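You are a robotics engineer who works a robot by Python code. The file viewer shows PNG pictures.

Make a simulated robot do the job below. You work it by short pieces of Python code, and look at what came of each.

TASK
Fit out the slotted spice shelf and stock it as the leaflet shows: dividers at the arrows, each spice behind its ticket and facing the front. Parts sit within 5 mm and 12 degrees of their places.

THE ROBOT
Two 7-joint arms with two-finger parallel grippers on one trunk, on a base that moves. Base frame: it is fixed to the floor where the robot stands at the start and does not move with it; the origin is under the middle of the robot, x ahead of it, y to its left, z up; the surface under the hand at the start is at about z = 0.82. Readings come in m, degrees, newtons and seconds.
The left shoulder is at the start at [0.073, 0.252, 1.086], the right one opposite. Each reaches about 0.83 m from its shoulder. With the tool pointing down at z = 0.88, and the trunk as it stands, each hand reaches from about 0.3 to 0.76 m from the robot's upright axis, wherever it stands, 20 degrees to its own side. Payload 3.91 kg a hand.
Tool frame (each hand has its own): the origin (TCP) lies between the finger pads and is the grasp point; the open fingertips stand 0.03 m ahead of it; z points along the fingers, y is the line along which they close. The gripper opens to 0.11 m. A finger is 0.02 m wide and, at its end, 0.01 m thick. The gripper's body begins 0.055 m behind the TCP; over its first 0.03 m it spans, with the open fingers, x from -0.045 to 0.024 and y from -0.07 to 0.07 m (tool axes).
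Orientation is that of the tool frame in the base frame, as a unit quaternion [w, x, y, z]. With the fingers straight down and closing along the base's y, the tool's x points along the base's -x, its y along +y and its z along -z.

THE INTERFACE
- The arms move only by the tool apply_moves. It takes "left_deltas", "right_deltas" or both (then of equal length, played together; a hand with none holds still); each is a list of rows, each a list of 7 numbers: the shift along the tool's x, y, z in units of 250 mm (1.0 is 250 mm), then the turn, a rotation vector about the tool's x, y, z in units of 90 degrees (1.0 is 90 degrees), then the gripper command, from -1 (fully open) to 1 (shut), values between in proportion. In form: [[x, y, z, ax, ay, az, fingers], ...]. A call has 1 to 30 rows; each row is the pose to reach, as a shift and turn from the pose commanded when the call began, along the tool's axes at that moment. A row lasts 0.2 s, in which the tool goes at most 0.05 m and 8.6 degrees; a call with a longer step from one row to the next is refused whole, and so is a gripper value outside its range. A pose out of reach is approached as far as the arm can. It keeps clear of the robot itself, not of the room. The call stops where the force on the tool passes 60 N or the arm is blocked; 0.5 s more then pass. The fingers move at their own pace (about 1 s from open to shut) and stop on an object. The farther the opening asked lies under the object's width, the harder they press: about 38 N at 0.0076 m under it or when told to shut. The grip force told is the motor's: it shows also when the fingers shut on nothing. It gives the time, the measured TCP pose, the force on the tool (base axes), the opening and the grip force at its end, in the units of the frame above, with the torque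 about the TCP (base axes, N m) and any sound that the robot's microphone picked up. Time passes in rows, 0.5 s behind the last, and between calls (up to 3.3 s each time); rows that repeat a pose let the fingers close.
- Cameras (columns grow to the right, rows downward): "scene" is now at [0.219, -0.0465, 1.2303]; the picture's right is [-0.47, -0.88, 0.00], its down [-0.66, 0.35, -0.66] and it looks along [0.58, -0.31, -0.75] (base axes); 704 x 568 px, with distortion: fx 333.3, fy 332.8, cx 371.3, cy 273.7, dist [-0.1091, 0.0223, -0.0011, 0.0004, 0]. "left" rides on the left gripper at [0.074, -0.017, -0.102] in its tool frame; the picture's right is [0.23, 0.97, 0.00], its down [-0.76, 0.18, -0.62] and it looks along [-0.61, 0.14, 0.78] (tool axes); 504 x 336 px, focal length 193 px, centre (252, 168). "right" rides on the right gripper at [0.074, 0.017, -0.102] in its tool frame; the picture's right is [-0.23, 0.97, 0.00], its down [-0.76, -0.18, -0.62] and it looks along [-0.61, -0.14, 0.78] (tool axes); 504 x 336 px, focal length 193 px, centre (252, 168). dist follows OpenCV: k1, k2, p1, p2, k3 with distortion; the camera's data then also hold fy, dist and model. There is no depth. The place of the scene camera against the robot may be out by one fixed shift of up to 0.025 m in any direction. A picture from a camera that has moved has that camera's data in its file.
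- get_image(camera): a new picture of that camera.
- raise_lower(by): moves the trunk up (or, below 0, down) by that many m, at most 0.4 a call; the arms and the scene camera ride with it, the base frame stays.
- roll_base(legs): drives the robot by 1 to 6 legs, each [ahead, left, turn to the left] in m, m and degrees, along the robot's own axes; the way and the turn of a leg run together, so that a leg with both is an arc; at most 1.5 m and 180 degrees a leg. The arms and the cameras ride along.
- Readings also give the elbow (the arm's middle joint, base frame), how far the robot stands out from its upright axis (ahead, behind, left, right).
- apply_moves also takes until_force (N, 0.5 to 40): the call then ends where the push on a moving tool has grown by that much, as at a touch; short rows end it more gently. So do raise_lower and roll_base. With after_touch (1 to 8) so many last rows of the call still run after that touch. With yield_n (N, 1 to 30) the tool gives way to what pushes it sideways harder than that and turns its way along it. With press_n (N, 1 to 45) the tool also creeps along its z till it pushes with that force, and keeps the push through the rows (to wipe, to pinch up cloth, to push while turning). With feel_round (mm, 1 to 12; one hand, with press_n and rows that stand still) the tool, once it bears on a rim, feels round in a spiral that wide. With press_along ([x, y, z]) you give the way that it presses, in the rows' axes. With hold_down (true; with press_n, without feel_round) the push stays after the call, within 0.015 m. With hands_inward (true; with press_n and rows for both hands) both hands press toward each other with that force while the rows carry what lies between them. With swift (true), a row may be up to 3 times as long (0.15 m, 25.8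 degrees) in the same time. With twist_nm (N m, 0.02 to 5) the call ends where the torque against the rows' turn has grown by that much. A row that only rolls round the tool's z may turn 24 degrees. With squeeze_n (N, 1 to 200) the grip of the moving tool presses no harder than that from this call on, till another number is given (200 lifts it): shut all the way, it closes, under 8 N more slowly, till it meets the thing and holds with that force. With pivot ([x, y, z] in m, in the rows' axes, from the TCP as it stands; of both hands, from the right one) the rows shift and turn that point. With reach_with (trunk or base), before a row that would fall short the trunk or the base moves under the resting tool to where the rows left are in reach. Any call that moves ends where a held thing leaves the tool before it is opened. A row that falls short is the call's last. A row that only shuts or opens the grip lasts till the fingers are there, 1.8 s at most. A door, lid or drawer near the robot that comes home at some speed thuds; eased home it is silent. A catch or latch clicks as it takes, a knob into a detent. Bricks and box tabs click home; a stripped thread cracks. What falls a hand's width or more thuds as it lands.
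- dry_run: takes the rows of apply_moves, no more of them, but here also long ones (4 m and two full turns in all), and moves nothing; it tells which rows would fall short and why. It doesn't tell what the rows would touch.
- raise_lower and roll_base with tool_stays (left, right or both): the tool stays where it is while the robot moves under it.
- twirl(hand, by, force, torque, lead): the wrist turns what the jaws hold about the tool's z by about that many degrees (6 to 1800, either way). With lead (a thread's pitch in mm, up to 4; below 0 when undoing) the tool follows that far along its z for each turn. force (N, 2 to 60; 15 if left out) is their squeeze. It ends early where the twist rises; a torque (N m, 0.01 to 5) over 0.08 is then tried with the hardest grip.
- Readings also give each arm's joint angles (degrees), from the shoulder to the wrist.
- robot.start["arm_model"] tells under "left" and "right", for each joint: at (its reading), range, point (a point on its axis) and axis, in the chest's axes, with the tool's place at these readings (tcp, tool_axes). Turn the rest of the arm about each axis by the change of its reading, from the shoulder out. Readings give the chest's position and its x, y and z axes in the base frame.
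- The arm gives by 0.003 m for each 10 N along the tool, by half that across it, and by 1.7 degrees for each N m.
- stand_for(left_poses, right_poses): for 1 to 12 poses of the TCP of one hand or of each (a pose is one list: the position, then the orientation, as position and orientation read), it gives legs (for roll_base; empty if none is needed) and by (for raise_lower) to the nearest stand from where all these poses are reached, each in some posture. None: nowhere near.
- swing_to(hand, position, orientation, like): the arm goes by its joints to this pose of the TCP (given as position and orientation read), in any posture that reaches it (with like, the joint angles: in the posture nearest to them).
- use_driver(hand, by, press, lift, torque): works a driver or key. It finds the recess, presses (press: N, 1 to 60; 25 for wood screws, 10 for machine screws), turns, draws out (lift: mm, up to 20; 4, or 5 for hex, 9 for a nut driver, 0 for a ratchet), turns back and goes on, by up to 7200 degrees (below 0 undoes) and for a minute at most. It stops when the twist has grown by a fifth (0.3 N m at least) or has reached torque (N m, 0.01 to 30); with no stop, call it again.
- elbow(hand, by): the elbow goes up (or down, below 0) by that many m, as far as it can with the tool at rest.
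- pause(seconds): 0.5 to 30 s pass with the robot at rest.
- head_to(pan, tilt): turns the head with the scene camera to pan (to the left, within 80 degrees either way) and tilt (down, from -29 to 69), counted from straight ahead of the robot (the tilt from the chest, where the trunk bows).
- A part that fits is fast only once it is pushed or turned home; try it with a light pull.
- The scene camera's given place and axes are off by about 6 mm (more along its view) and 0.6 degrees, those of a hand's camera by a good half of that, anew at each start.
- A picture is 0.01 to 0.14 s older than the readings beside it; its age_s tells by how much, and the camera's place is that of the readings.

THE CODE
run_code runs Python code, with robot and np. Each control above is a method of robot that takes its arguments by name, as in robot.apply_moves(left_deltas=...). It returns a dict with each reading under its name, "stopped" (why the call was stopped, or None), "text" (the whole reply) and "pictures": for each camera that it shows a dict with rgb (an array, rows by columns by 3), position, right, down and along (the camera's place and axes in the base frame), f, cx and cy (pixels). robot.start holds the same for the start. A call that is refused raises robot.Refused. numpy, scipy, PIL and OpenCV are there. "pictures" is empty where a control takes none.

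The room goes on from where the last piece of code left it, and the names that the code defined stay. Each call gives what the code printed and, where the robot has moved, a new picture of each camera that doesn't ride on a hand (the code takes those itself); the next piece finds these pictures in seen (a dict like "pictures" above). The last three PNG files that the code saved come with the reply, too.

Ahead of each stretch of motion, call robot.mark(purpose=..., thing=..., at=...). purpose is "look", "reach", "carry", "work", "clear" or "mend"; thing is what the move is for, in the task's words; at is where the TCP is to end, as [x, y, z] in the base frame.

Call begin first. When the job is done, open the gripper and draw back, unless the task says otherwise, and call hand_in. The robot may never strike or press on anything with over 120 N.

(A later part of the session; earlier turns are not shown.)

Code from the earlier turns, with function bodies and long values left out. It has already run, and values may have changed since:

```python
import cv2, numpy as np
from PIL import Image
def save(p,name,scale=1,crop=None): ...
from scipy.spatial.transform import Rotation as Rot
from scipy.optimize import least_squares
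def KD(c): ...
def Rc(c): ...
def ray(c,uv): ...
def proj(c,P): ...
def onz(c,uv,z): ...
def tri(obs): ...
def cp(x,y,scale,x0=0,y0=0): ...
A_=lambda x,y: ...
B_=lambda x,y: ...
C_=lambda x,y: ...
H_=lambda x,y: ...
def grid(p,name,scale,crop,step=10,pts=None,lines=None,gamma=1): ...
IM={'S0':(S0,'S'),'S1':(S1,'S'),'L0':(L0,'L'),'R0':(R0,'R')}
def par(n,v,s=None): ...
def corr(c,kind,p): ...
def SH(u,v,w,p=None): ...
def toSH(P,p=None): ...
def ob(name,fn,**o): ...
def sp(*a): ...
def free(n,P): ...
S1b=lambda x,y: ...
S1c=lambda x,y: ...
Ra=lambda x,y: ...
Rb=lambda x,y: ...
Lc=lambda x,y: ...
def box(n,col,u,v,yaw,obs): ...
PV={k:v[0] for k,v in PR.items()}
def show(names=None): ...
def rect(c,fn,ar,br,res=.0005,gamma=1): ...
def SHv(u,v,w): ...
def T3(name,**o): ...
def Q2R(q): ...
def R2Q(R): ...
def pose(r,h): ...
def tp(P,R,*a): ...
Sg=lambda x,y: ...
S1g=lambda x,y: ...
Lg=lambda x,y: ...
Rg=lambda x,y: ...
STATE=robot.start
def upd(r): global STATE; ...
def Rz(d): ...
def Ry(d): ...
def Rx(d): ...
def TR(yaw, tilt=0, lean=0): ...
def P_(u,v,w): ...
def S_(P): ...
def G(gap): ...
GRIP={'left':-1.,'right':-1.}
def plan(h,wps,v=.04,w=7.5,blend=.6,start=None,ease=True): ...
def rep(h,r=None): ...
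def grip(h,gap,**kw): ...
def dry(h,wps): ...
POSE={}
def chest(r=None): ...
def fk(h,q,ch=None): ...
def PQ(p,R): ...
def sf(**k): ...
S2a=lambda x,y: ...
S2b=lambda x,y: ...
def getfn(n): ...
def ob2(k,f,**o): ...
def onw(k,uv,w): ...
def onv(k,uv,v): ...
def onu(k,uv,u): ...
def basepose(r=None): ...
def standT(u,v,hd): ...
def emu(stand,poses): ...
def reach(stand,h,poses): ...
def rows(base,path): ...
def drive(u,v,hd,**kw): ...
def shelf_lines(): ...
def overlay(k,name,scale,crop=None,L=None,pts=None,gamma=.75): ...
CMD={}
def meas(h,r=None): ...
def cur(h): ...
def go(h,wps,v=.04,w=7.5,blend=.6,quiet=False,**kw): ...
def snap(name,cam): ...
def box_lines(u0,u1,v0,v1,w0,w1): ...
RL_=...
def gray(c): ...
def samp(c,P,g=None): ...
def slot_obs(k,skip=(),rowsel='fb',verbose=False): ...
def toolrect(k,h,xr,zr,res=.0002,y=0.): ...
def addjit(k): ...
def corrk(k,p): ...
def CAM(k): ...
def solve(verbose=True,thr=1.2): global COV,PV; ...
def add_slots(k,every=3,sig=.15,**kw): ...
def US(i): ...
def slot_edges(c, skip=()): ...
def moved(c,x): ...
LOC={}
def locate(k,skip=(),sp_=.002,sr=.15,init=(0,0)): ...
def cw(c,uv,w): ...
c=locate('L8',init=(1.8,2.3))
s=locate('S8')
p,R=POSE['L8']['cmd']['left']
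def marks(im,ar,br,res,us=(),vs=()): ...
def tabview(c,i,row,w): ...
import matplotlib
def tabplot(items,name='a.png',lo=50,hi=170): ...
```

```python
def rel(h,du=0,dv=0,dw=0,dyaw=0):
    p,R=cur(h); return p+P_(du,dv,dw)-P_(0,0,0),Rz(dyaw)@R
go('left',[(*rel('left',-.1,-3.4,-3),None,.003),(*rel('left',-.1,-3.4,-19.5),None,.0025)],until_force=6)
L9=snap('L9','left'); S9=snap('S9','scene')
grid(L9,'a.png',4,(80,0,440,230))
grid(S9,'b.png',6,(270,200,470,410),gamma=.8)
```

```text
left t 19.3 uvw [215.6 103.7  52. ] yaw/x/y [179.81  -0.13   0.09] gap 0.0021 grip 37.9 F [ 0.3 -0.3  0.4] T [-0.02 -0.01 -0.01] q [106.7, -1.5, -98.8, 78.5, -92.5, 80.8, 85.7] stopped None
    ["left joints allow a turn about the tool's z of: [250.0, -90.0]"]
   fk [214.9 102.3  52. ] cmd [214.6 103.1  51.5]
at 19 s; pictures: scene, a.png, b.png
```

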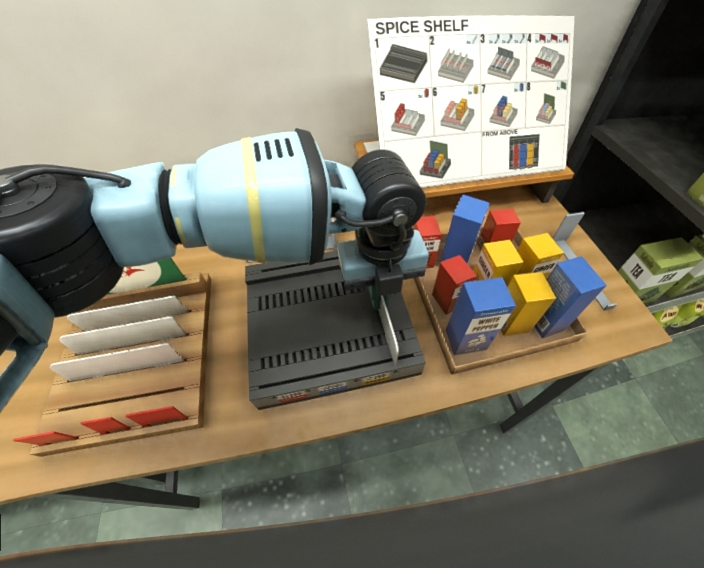

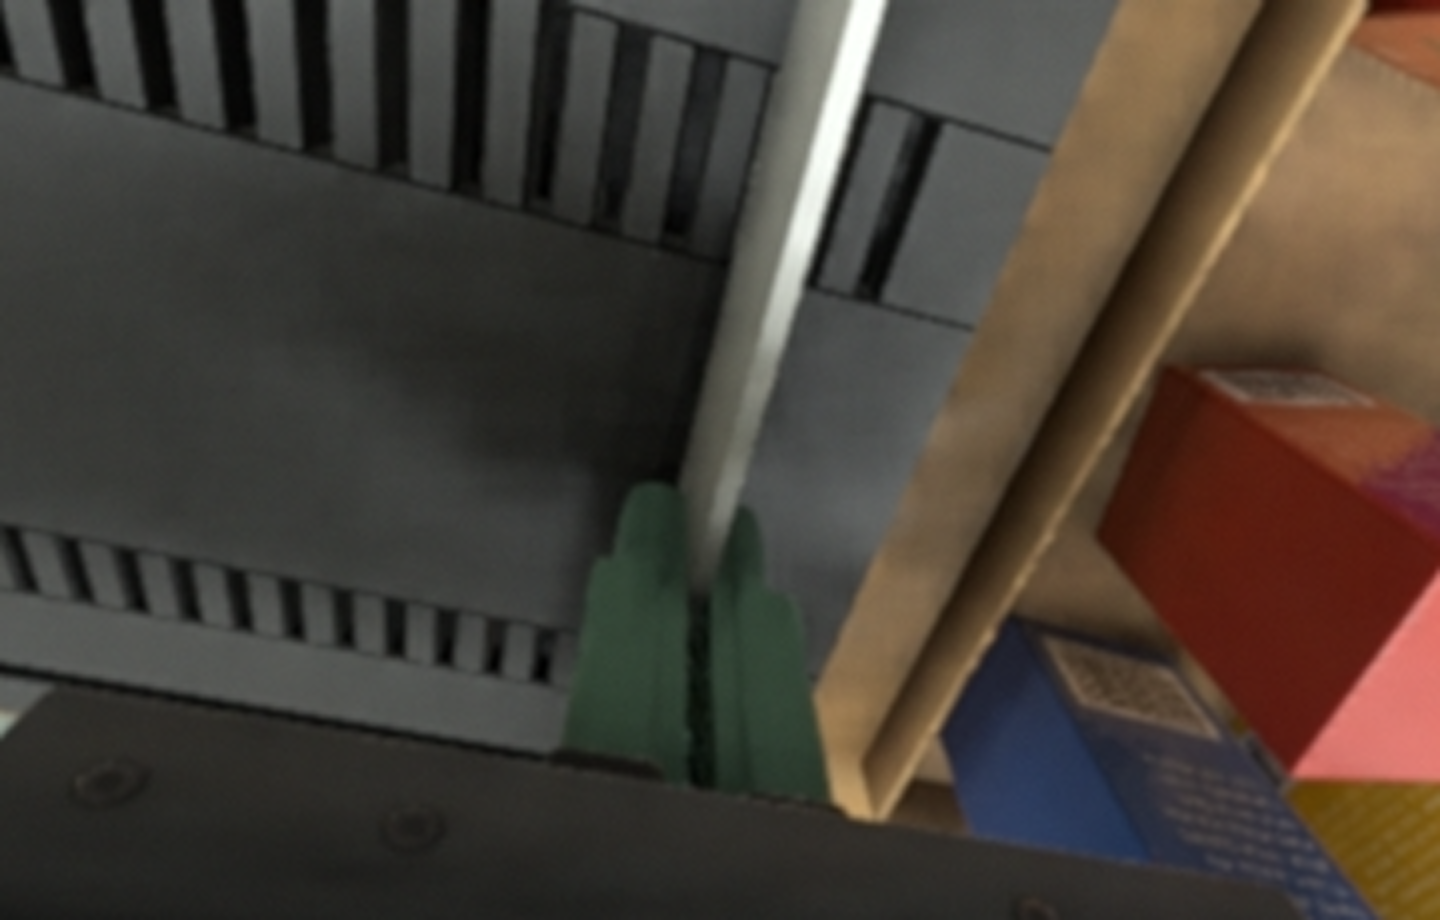

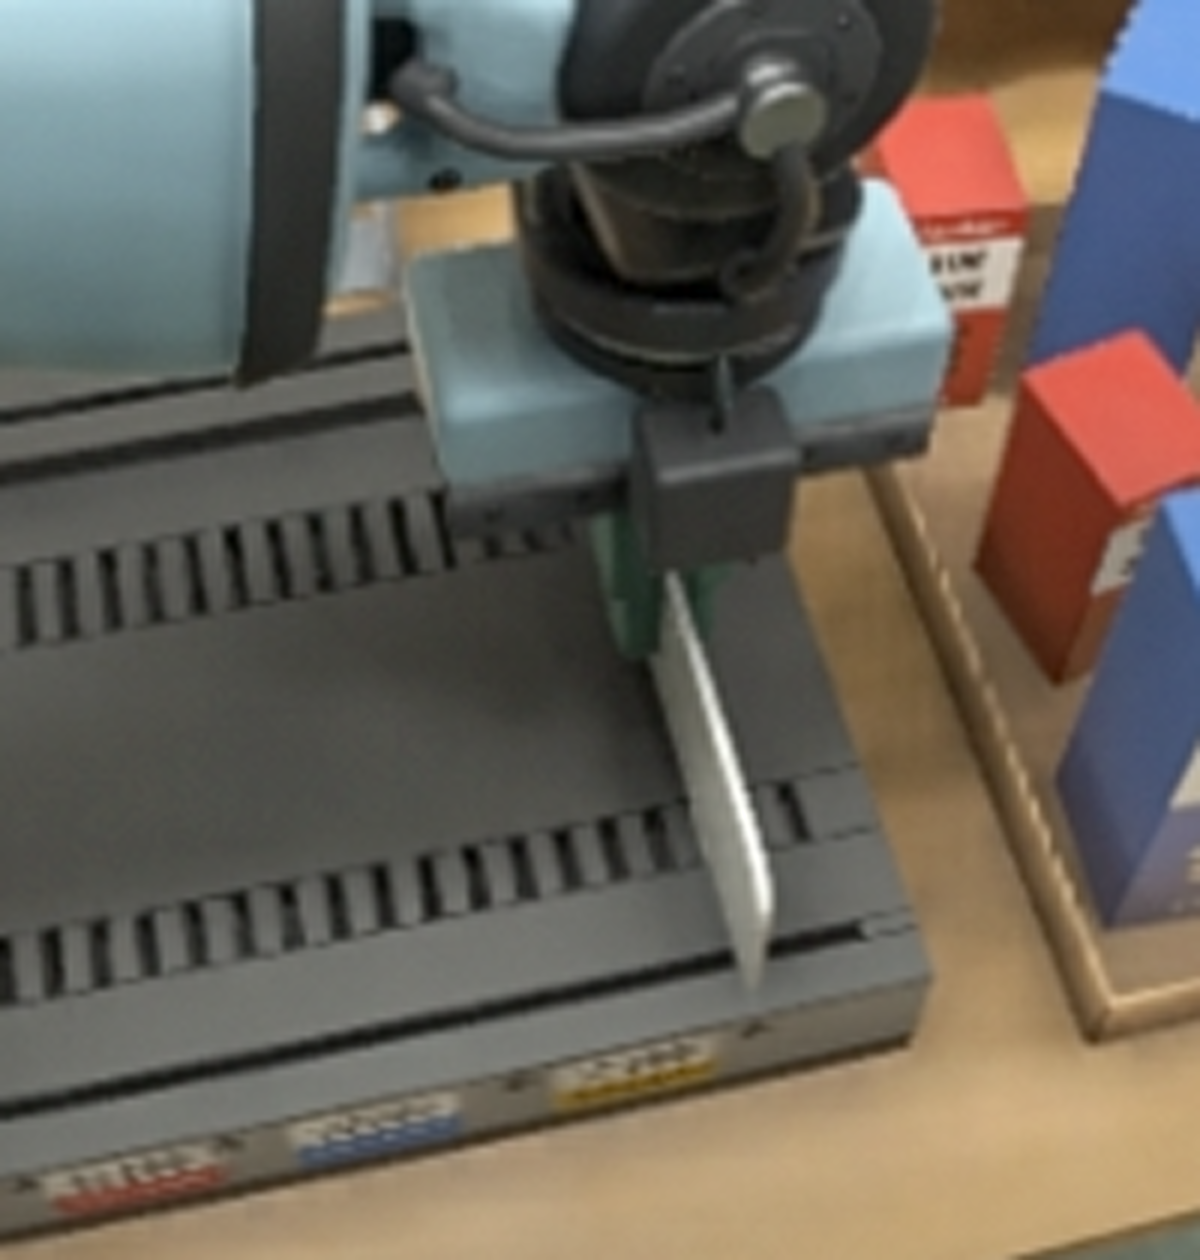

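```python
go('left',[(*rel('left',0,0,-5),None,.0015)],until_force=7)
```

```text
off plan by [ 0.5 -0.1  5. ]
left t 20.8 uvw [215.  103.3  51.5] yaw/x/y [179.81  -0.34  -0.06] gap 0.0021 grip 37.7 F [-2.6 -2.2  1. ] T [-0.11  0.11  0.  ] q [106.6, -1.8, -98.8, 77.9, -92.4, 81.0, 85.4] stopped stopped in row 5 (left hand): the force on the tool changed by as much as was asked; the commanded pose now lies on the row's line, as far along as the tool got
    ["left joints allow a turn about the tool's z of: [250.0, -90.0]", "stopped in row 5 (left hand): the force on the tool changed by as much as was asked; the commanded pose now lies on the row's line, as far along as the tool got"]
   fk [215.3 102.8  51.4] cmd [215.1 103.   51.5]
at 21 s; pictures: scene
```

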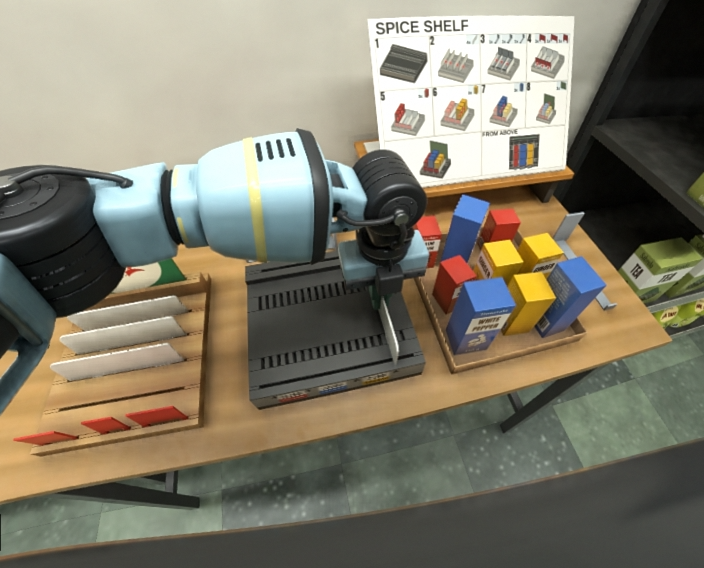

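```python
robot.mark(purpose="clear",thing="first divider",at=P_(214,103,105).tolist())
grip('left',24)
go('left',[(*rel('left',0,0,50),26),(P_(170,103,115),TR(172),26)],quiet=True)
robot.mark(purpose="reach",thing="second divider",at=P_(-209,101,20).tolist())
go('left',[(P_(-200,101,95),TR(90),26),(P_(-209,101.5,62),TR(90),24,.025),(P_(-209,101,20),TR(90),22,.02)])
L10=snap('L10','left'); S10=snap('S10','scene')
overlay('L10','a.png',4,(80,0,440,230),L=RL_)
grid(S10,'b.png',4,(130,200,470,460),gamma=.8)
```

```text
left t 21.3 uvw [216.7 104.3  51.5] yaw/x/y [179.81  -0.32  -0.17] gap 0.0243 grip 0.1 F [-0.7  1.   0.3] T [-0.03  0.01  0.02] q [106.6, -2.1, -98.8, 77.6, -92.3, 81.0, 85.3] stopped None
    ["left joints allow a turn about the tool's z of: [250.0, -90.0]"]
left t 26.2 uvw [-209.6   99.7   17.9] yaw/x/y [90.21 -0.08  0.48] gap 0.0232 grip 0.1 F [ 0.8 -0.2  0.3] T [0. 0. 0.] q [106.9, 67.4, -105.0, 115.4, -99.7, 73.3, -35.0] stopped None
    ["left joints allow a turn about the tool's z of: [130.0, -200.0]"]
   fk [-209.9  100.    18.6] cmd [-209.  101.   20.]
at 26 s; pictures: scene, a.png, b.png
```

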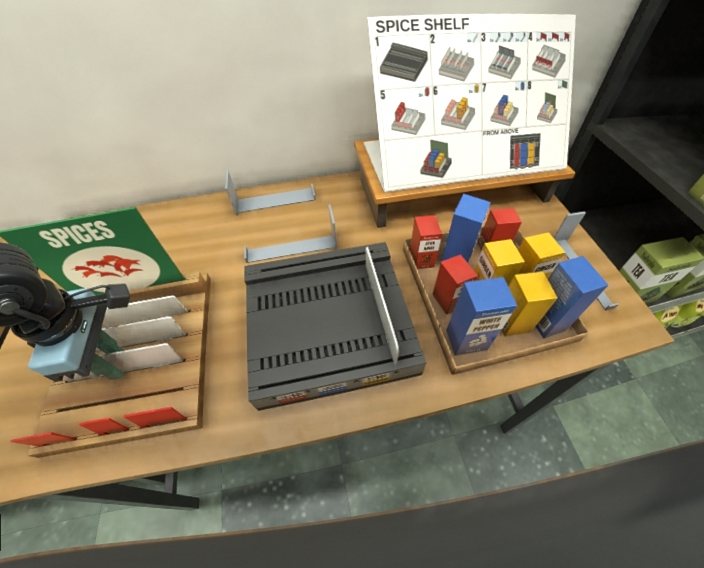

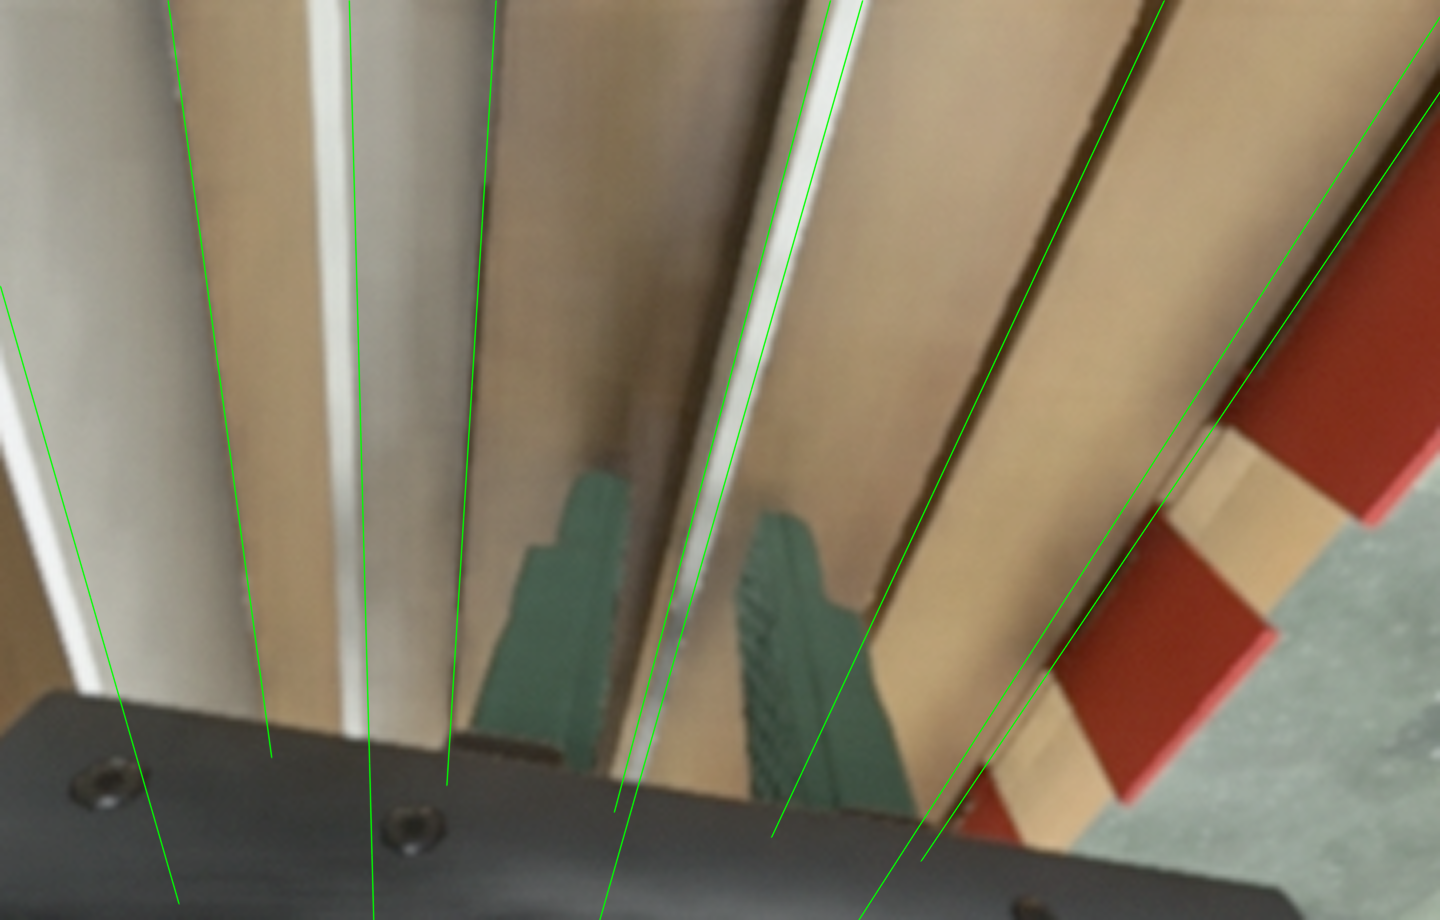

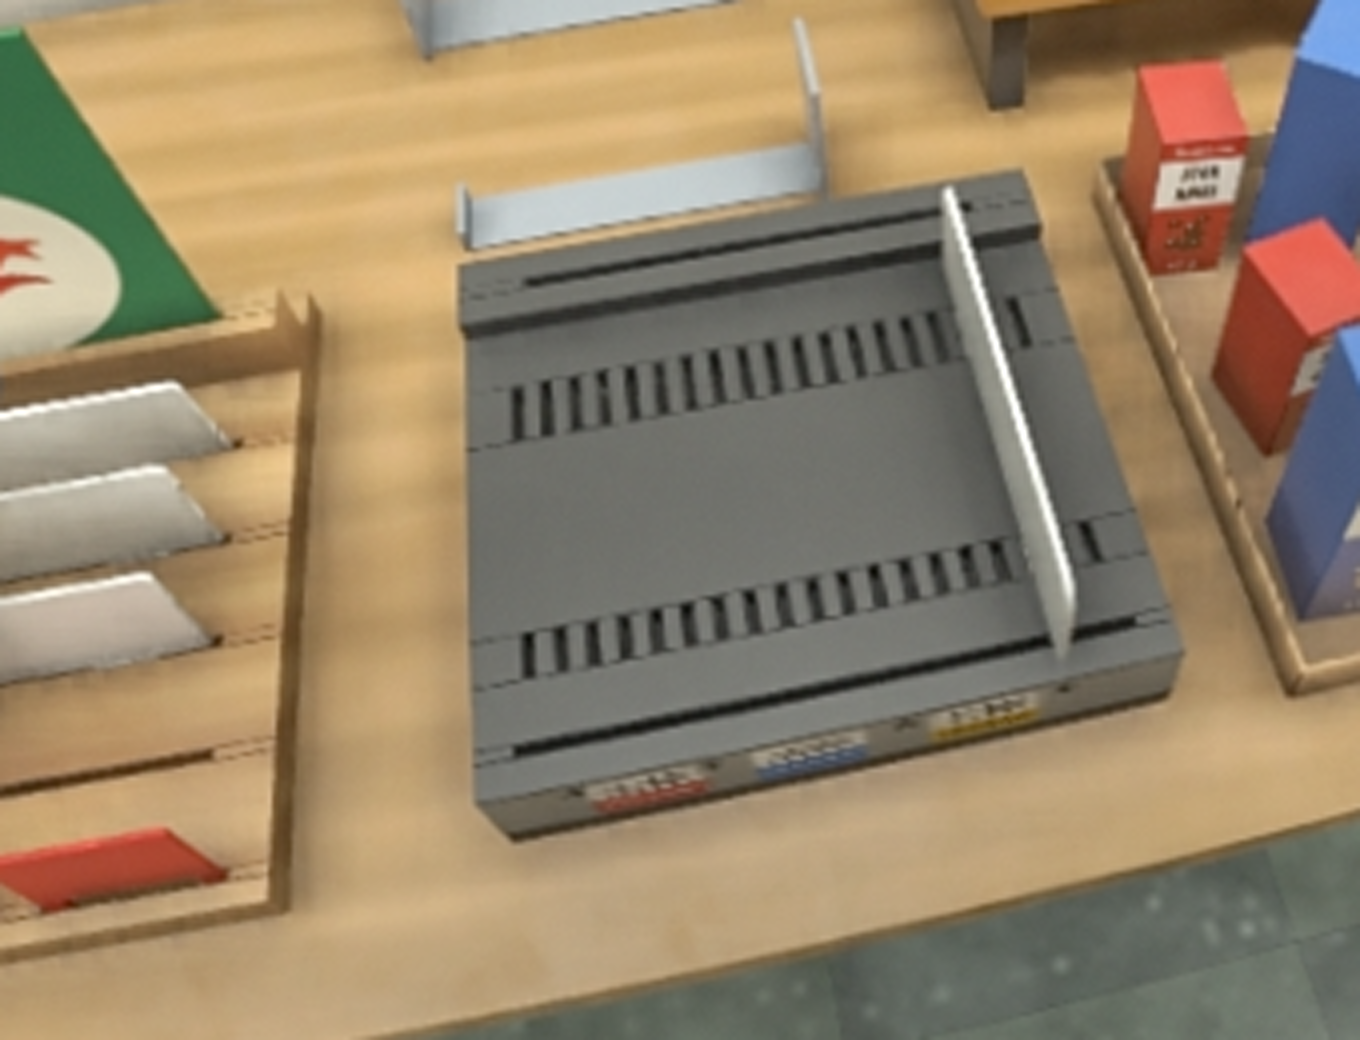

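```python
grip('left',0)
robot.mark(purpose="carry",thing="second divider",at=P_(US(11),103,51).tolist())
go('left',[(*rel('left',0,0,18),0,.012),(P_(-200,101,110),TR(90),0),(P_(US(11)-20,103,100),TR(178)),(P_(US(11),103,69),TR(180),None,.025)])
def check_div(n,i,zt=63.,init=(1.8,2.3)):
    snap('L%d'%n,'left'); snap('S%d'%n,'scene')
    c=locate('L%d'%n,init=init); s=locate('S%d'%n)
    w=S_(c['position'])[2]-101.9-zt; print('tab height',w,'cam',S_(c['position']))
    tabplot([(c,i,'b',w),(s,i,'f',w)]); return c,s
c,s=check_div(11,11,zt=61)
grid(IM['S11'][0],'b.png',6,(240,200,440,410),gamma=.8)
```

```text
left t 26.7 uvw [-210.4   98.6   16.2] yaw/x/y [90.12  0.08  0.51] gap 0.0023 grip 37.6 F [ 0.1 -1.1  0.3] T [-0.07  0.01 -0.06] q [106.8, 67.4, -104.9, 115.4, -99.6, 73.3, -35.1] stopped None
    ["left joints allow a turn about the tool's z of: [130.0, -200.0]"]
left t 30.7 uvw [152.1 103.8  68.7] yaw/x/y [-179.96    0.23    0.04] gap 0.0023 grip 38.4 F [ 0.9 -0.  -0.1] T [ 0.01 -0.04 -0.02] q [107.4, 9.9, -97.2, 91.3, -93.3, 82.1, 87.1] stopped None
    ["left joints allow a turn about the tool's z of: [260.0, -80.0]"]
   fk [151.8 103.4  68.3] cmd [154.3 103.   69. ]
L11 n 29 38 rms mm 0.38 shift uvw [ 0.8  1.6 -1.1] rot [0.02 0.08 0.02]
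S11 n 39 52 rms mm 0.57 shift uvw [ 0.2 -0.3 -0.3] rot [-0.07 -0.08  0.03]
tab height 6.799999999999983 cam [135.9 176.7 169.7]
at 31 s; pictures: scene, a.png, b.png
```

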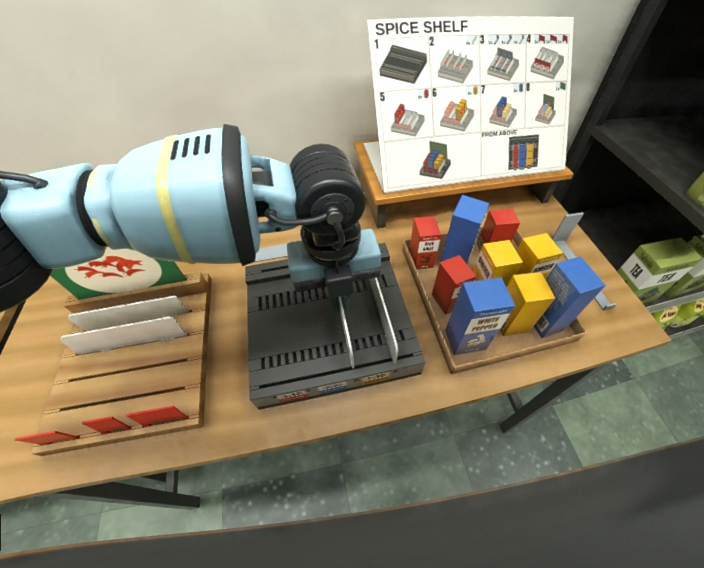

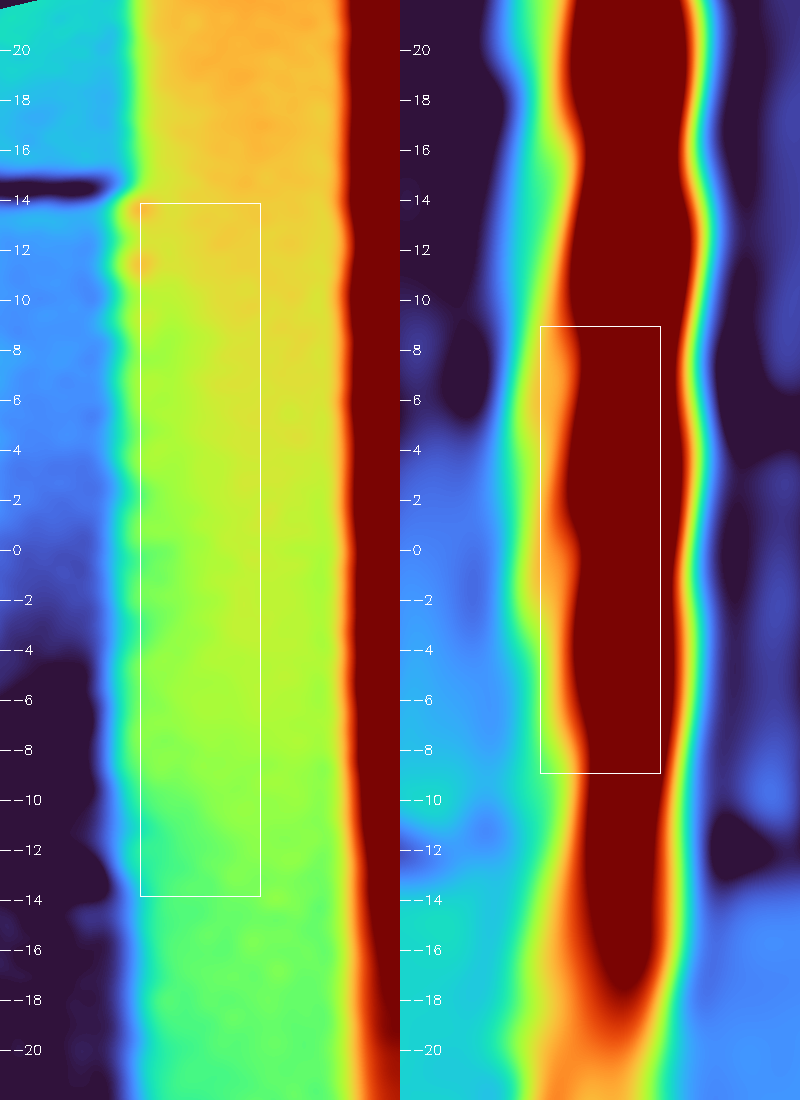

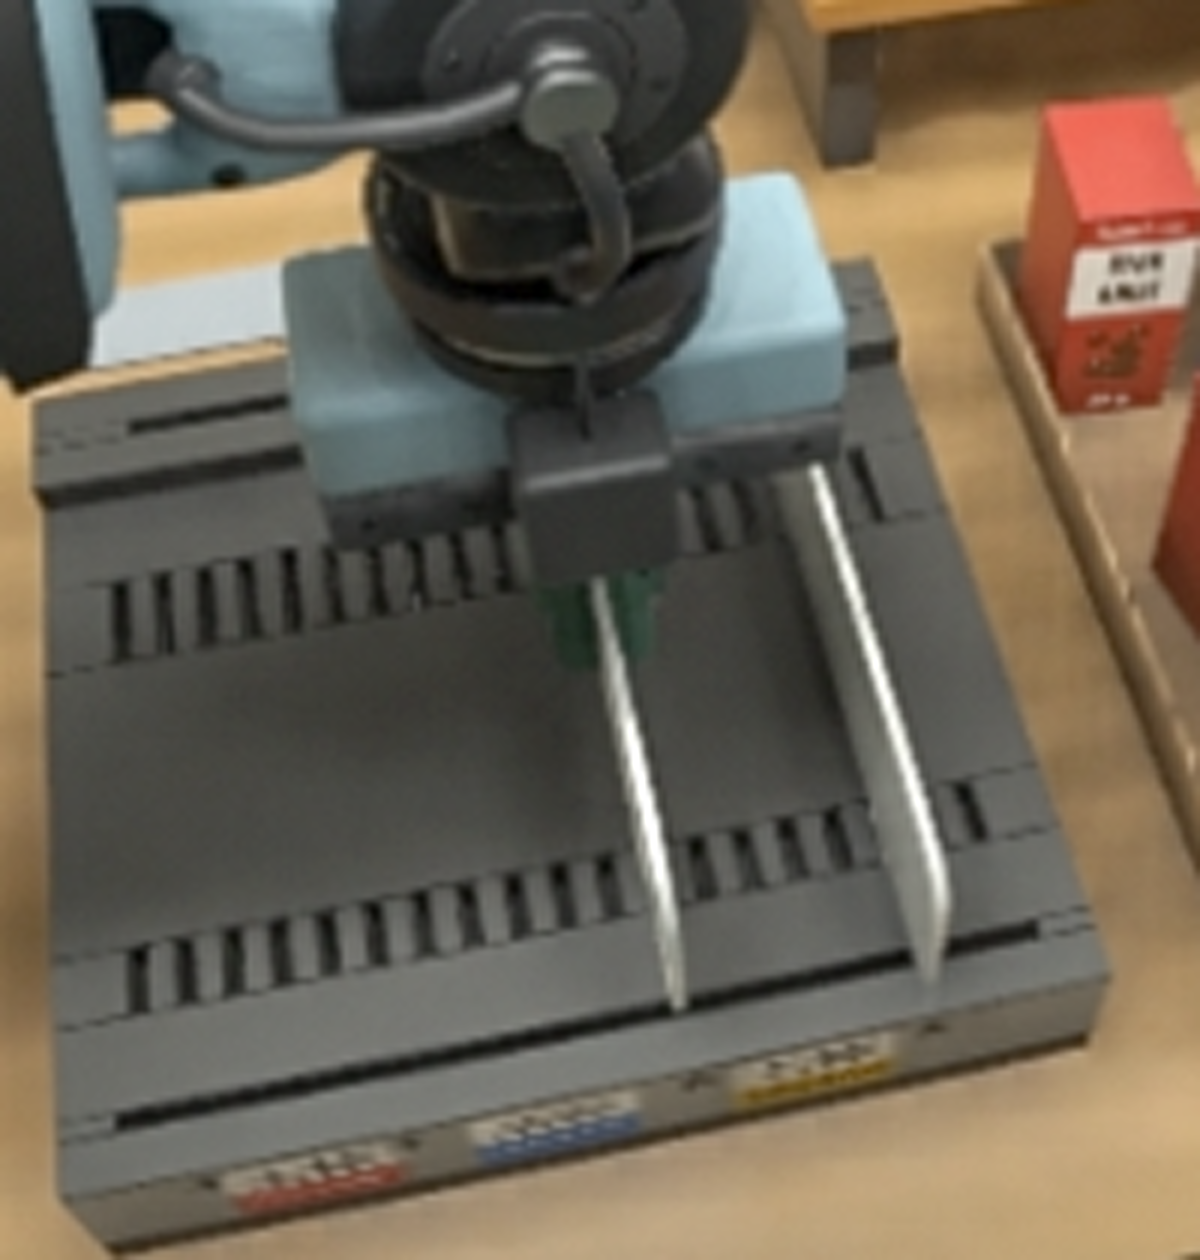

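```python
def go(h,wps,v=.04,w=7.5,blend=.6,quiet=False,**kw):
    path=plan(h,wps,v,w,blend)
    nc=int(np.ceil(len(path)/30)); sz=int(np.ceil(len(path)/nc))
    for i in range(0,len(path),sz):
        ch=path[i:i+sz]; b=cur(h)
        r=upd(robot.apply_moves(**{h+'_deltas':rows(b,ch)},**kw)); GRIP[h]=ch[-1][2]
        CMD[h]=(ch[-1][0],ch[-1][1]); m=meas(h)[0]
        if r['stopped'] or np.linalg.norm(m-CMD[h][0])>.008:
            pts=[b]+[x[:2] for x in ch]; best=None
            for A,B in zip(pts[:-1],pts[1:]):
                d=B[0]-A[0]; t=np.clip((m-A[0])@d/(d@d+1e-12),0,1); q=A[0]+t*d; e=np.linalg.norm(q-m)
                if best is None or e<best[0]: best=(e,q,A[1]@Rot.from_rotvec(t*Rot.from_matrix(A[1].T@B[1]).as_rotvec()).as_matrix())
            print('ended short by',S_(m)-S_(CMD[h][0]))
            if best[0]<.006: CMD[h]=best[1:]
            else: CMD.pop(h)
            break
    if not quiet: rep(h); print('   fk',S_(fk(h,STATE[h+'_joint angles'])[0]),'cmd',S_(cur(h)[0]))
    return r
def sync(h,a=.6):
    p,R=cur(h); m,M=meas(h); CMD[h]=(p+a*(m-p),R@Rot.from_rotvec(a*Rot.from_matrix(R.T@M).as_rotvec()).as_matrix())
sync('left')
go('left',[(*rel('left',2.1,-1.1,-2),None,.003),(*rel('left',2.1,-1.1,-15),None,.0025),(*rel('left',2.1,-1.1,-23),None,.0018)],until_force=7)
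snap('L12','left'); snap('S12','scene'); locate('L12'); print(S_(LOC['L12']['position']))
grid(IM['L12'][0],'a.png',4,(80,0,440,230))
```

```text
ended short by [-2.  -0.4  3.2]
left t 33.7 uvw [152.9 101.1  48.5] yaw/x/y [179.93   0.26   0.51] gap 0.0023 grip 38.2 F [0.1 0.3 1.1] T [0.05 0.01 0.  ] q [105.8, 9.4, -98.5, 90.8, -95.5, 80.6, 87.4] stopped stopped in row 12 (left hand): the force on the tool changed by as much as was asked; the commanded pose now lies on the row's line, as far along as the tool got
    ["left joints allow a turn about the tool's z of: [260.0, -80.0]", "stopped in row 12 (left hand): the force on the tool changed by as much as was asked; the commanded pose now lies on the row's line, as far along as the tool got"]
   fk [153.1 102.7  49.4] cmd [155.  102.3  48.9]
L12 n 27 36 rms mm 0.27 shift uvw [ 1.7  3.5 -2. ] rot [ 0.02  0.1  -0.05]
[137.6 174.7 150.9]
at 34 s; pictures: scene, a.png
```

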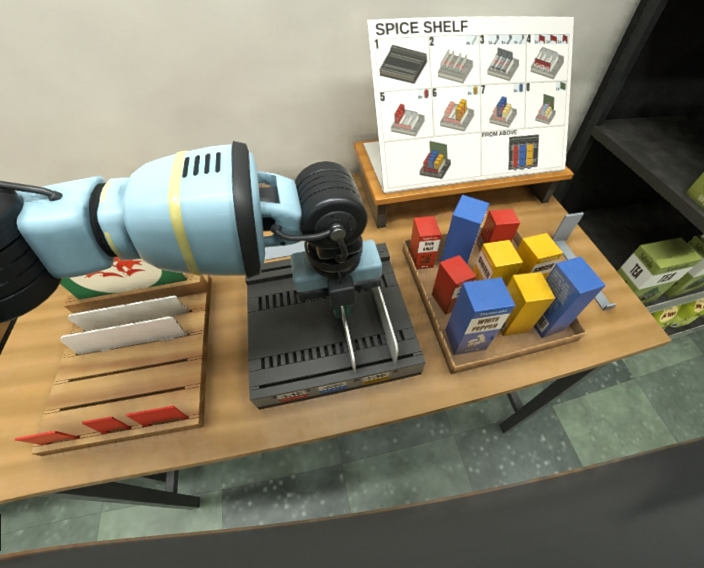

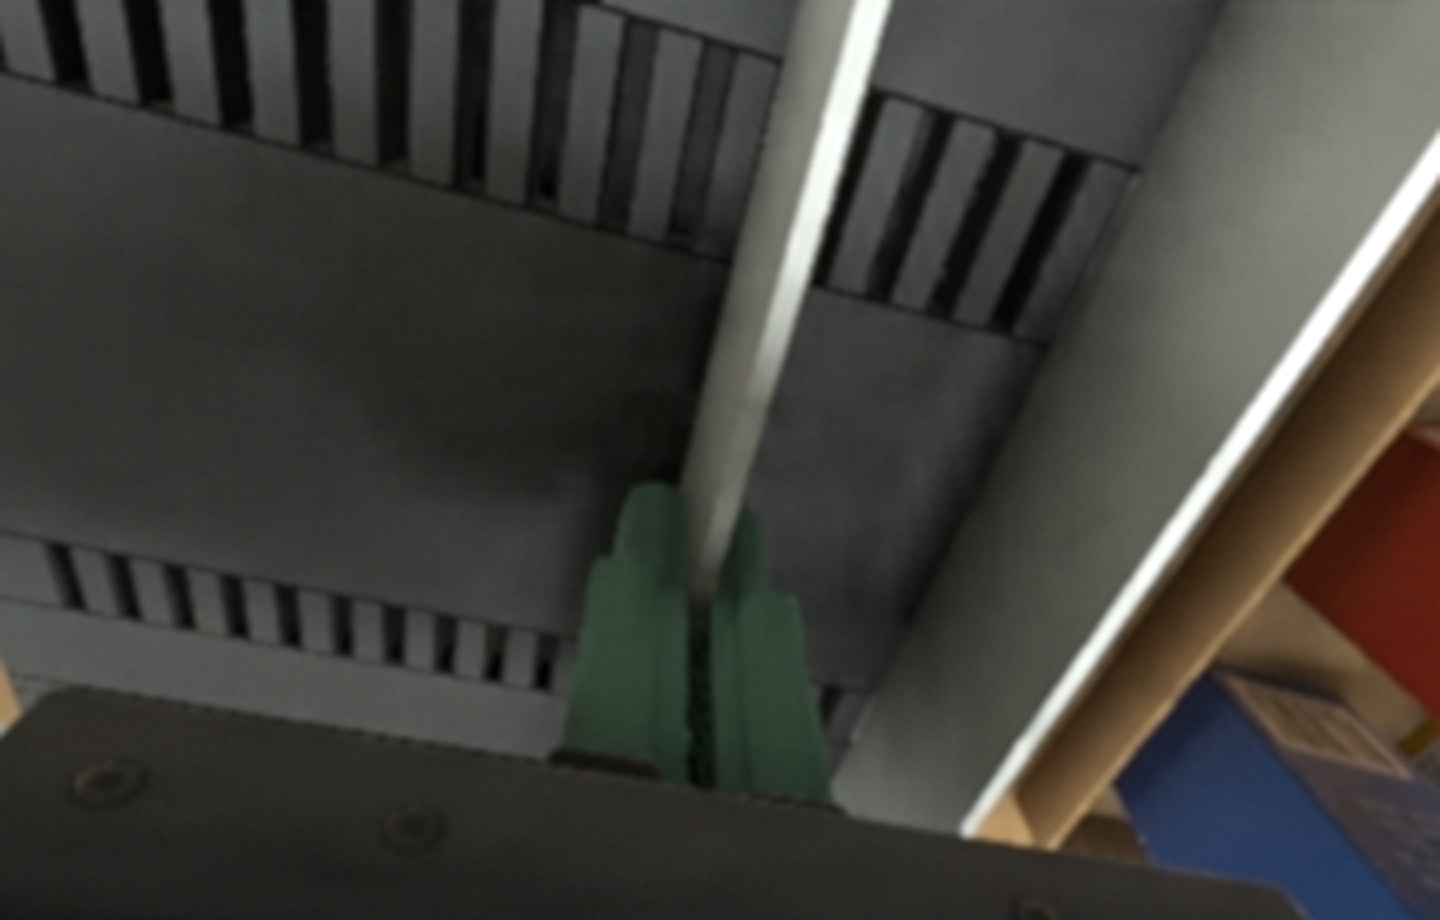

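```python
robot.mark(purpose="clear",thing="second divider",at=P_(154,103,105).tolist())
grip('left',24)
go('left',[(*rel('left',0,0,50),26),(P_(110,105,115),TR(170),26)],quiet=True)
robot.mark(purpose="reach",thing="third divider",at=P_(-209,150,20).tolist())
go('left',[(P_(-195,145,95),TR(90),26),(P_(-209,151,62),TR(90),24,.025),(P_(-209,150.3,20),TR(90),22,.02)])
r=STATE
if abs(np.array(r['left_ft_force'])).max()<3 and not r['stopped']:
    grip('left',0); zt=S_(meas('left')[0])[2]+43.3
    robot.mark(purpose="carry",thing="third divider",at=P_(US(5),103,51).tolist())
    go('left',[(*rel('left',0,0,18),0,.012),(P_(-203,146,110),TR(90),0),(P_(-90,115,110),TR(115)),(P_(US(5)-15,103,100),TR(178)),(P_(US(5)+.5,102.5,zt+8),TR(180),None,.025)])
    c,s=check_div(13,5,zt=zt)
    grid(IM['S13'][0],'b.png',6,(220,200,420,410),gamma=.8)
```

```text
left t 34.2 uvw [152.9 100.9  48.5] yaw/x/y [179.93   0.26   0.51] gap 0.0241 grip 0.0 F [-1.1  0.1  0.7] T [ 0.04  0.04 -0.02] q [105.7, 9.4, -98.5, 90.8, -95.5, 80.6, 87.5] stopped None
    ["left joints allow a turn about the tool's z of: [260.0, -80.0]"]
left t 39.1 uvw [-208.4  148.1   18.6] yaw/x/y [90.12 -0.24  0.45] gap 0.0219 grip 0.1 F [-0.3  0.2 -0.7] T [-0.03 -0.02  0.  ] q [103.8, 61.2, -101.2, 103.7, -97.3, 73.8, -40.7] stopped None
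    ["left joints allow a turn about the tool's z of: [130.0, -210.0]"]
   fk [-208.4  150.6   19.5] cmd [-209.   150.3   20. ]
left t 39.6 uvw [-208.1  147.5   17.7] yaw/x/y [90.21  0.11  0.35] gap 0.002 grip 38.2 F [-0.3 -3.6  0.6] T [-0.18 -0.02 -0.11] q [103.7, 61.2, -101.3, 103.7, -97.1, 73.9, -40.8] stopped None
    ["left joints allow a turn about the tool's z of: [130.0, -210.0]"]
left t 43.7 uvw [ 80.1 101.   67.1] yaw/x/y [179.81   0.07   0.25] gap 0.0022 grip 38.1 F [-0.4 -0.  -0.2] T [0.01 0.03 0.01] q [107.1, 22.0, -97.2, 102.3, -95.2, 82.3, 86.0] stopped None
    ["left joints allow a turn about the tool's z of: [250.0, -80.0]"]
   fk [ 81.1 102.8  66.6] cmd [ 82.4 102.5  69.1]
L13 n 21 22 rms mm 0.49 shift uvw [ 0.   2.  -0.8] rot [0.04 0.04 0.06]
S13 n 35 44 rms mm 0.47 shift uvw [ 1.3  0.7 -0.2] rot [ 0.05 -0.02  0.08]
tab height 6.800000000000011 cam [ 65.  174.8 169.8]
at 44 s; pictures: scene, a.png, b.png
```

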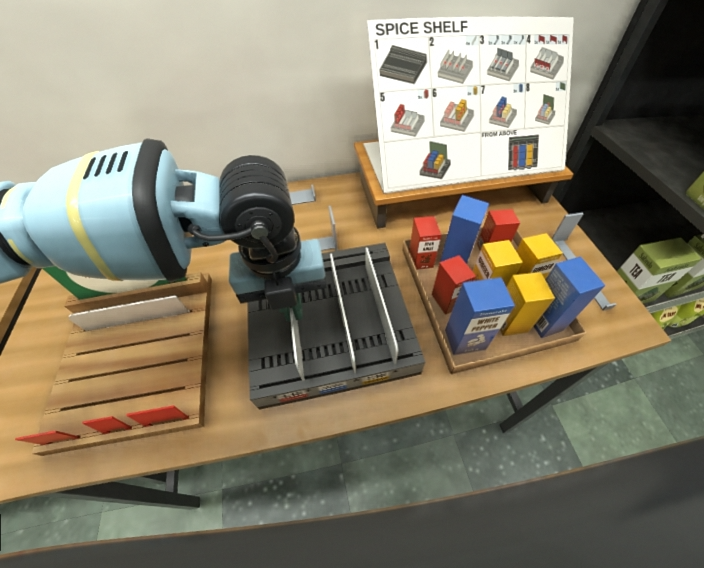

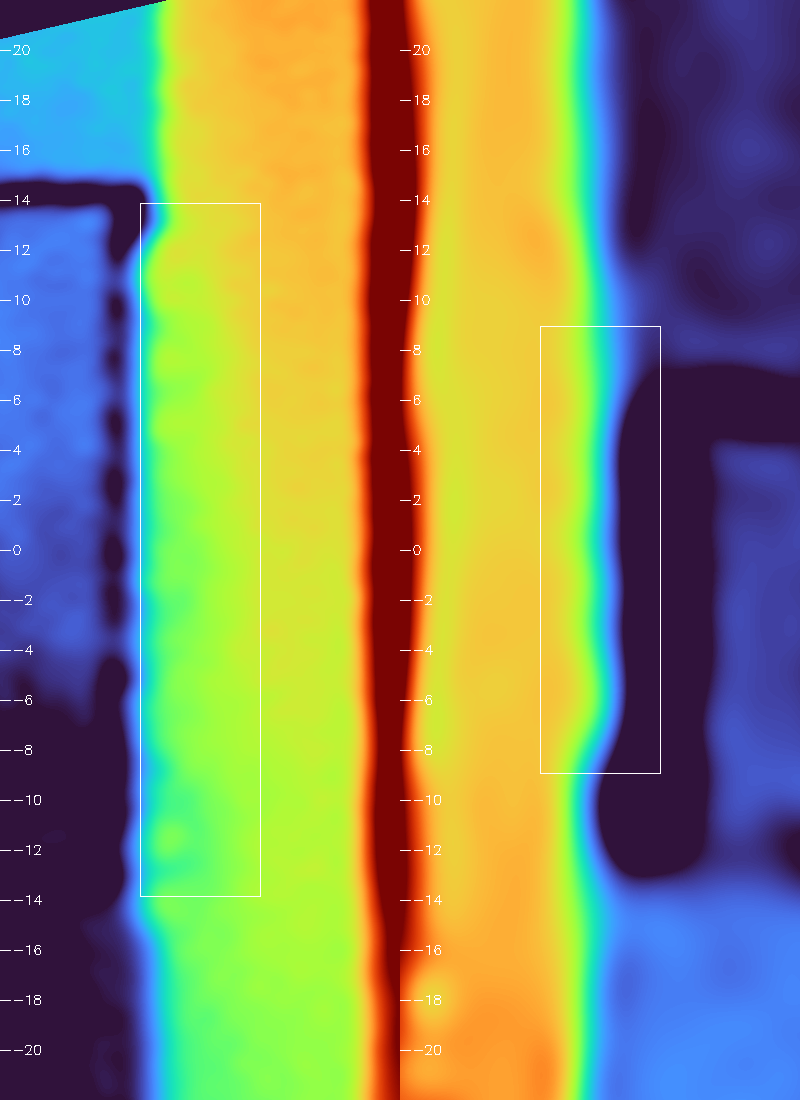

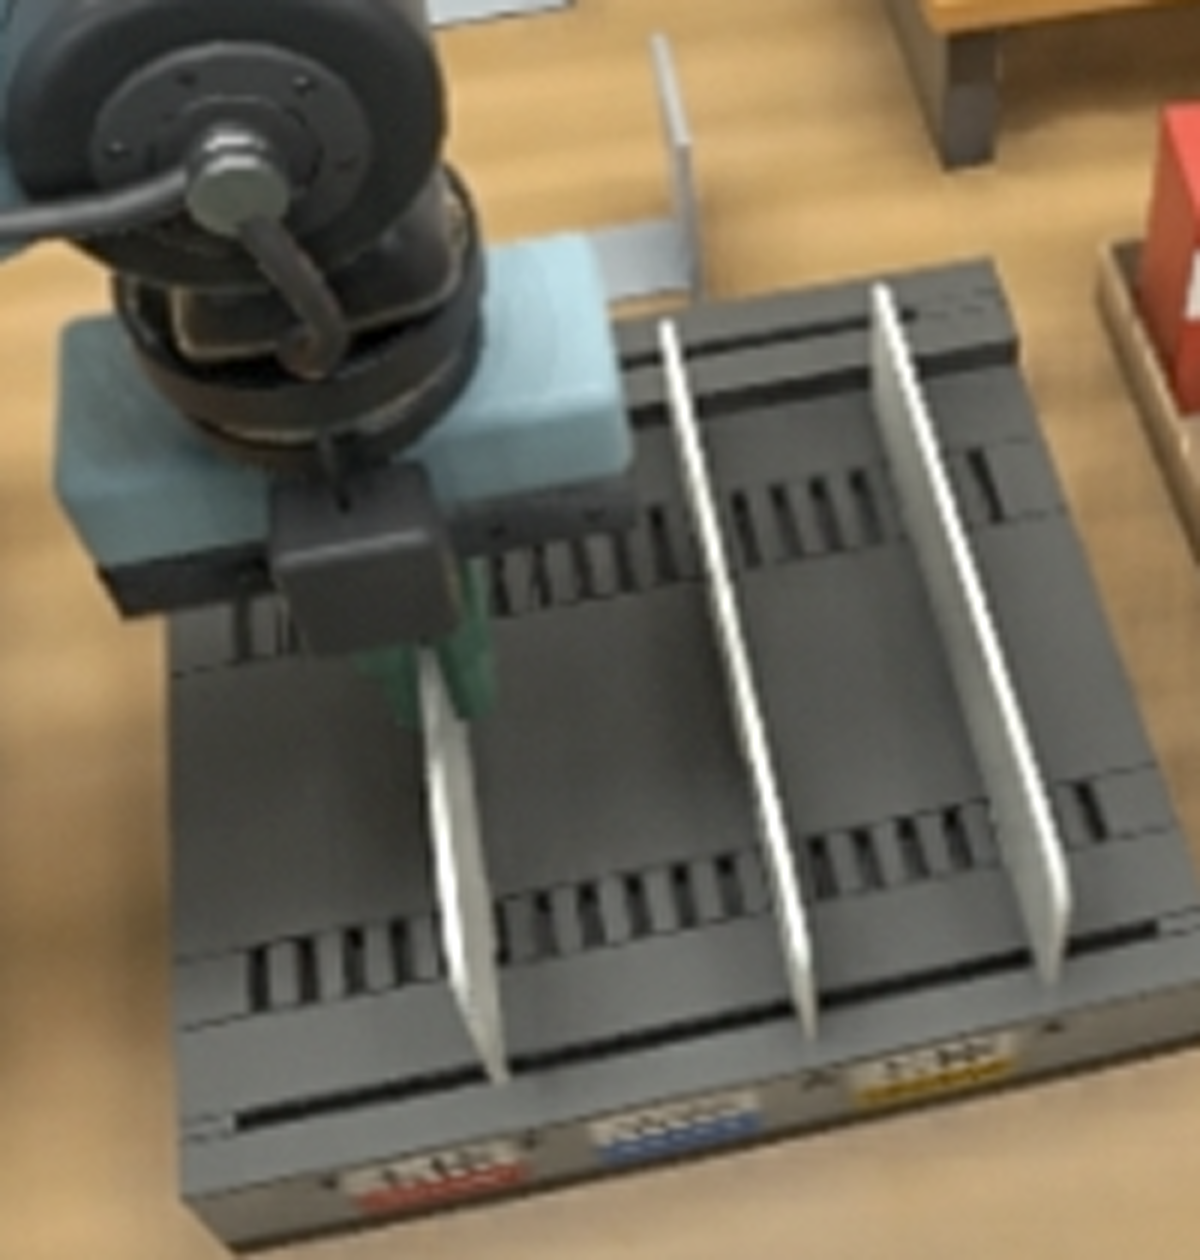

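```python
sync('left')
go('left',[(*rel('left',1.1,.7,-2),None,.003),(*rel('left',1.1,.7,-15),None,.0025),(*rel('left',1.1,.7,-23),None,.0018)],until_force=7)
snap('L14','left'); snap('S14','scene'); locate('L14',init=(1,2)); print(S_(LOC['L14']['position']))
grid(IM['L14'][0],'a.png',4,(80,0,440,230))
grid(IM['S14'][0],'b.png',6,(0,195,230,360))
s=locate('S14')
for nm,uv in dict(topL=(67,315)).items(): print(nm,cw(s,uv,22.5))
```

```text
ended short by [ 0.5 -0.3  4.8]
left t 46.8 uvw [ 83.  101.8  49.9] yaw/x/y [179.93  -0.08   0.45] gap 0.0022 grip 37.8 F [-1.1  0.7  0.1] T [0.02 0.05 0.  ] q [105.5, 21.4, -98.2, 101.3, -97.0, 81.1, 85.9] stopped stopped in row 12 (left hand): the force on the tool changed by as much as was asked; the commanded pose now lies on the row's line, as far along as the tool got
    ["left joints allow a turn about the tool's z of: [250.0, -100.0]", "stopped in row 12 (left hand): the force on the tool changed by as much as was asked; the commanded pose now lies on the row's line, as far along as the tool got"]
   fk [ 82.9 103.2  49.3] cmd [ 82.4 102.8  49.6]
L14 n 21 25 rms mm 0.31 shift uvw [ 0.5  1.1 -0.6] rot [0.21 0.06 0.05]
[ 67.1 175.1 152.1]
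S14 n 23 36 rms mm 0.27 shift uvw [ 0.5  1.  -0.2] rot [-0.04  0.05  0.08]
topL [-303.3  192.    22.5]
at 47 s; pictures: scene, a.png, b.png
```

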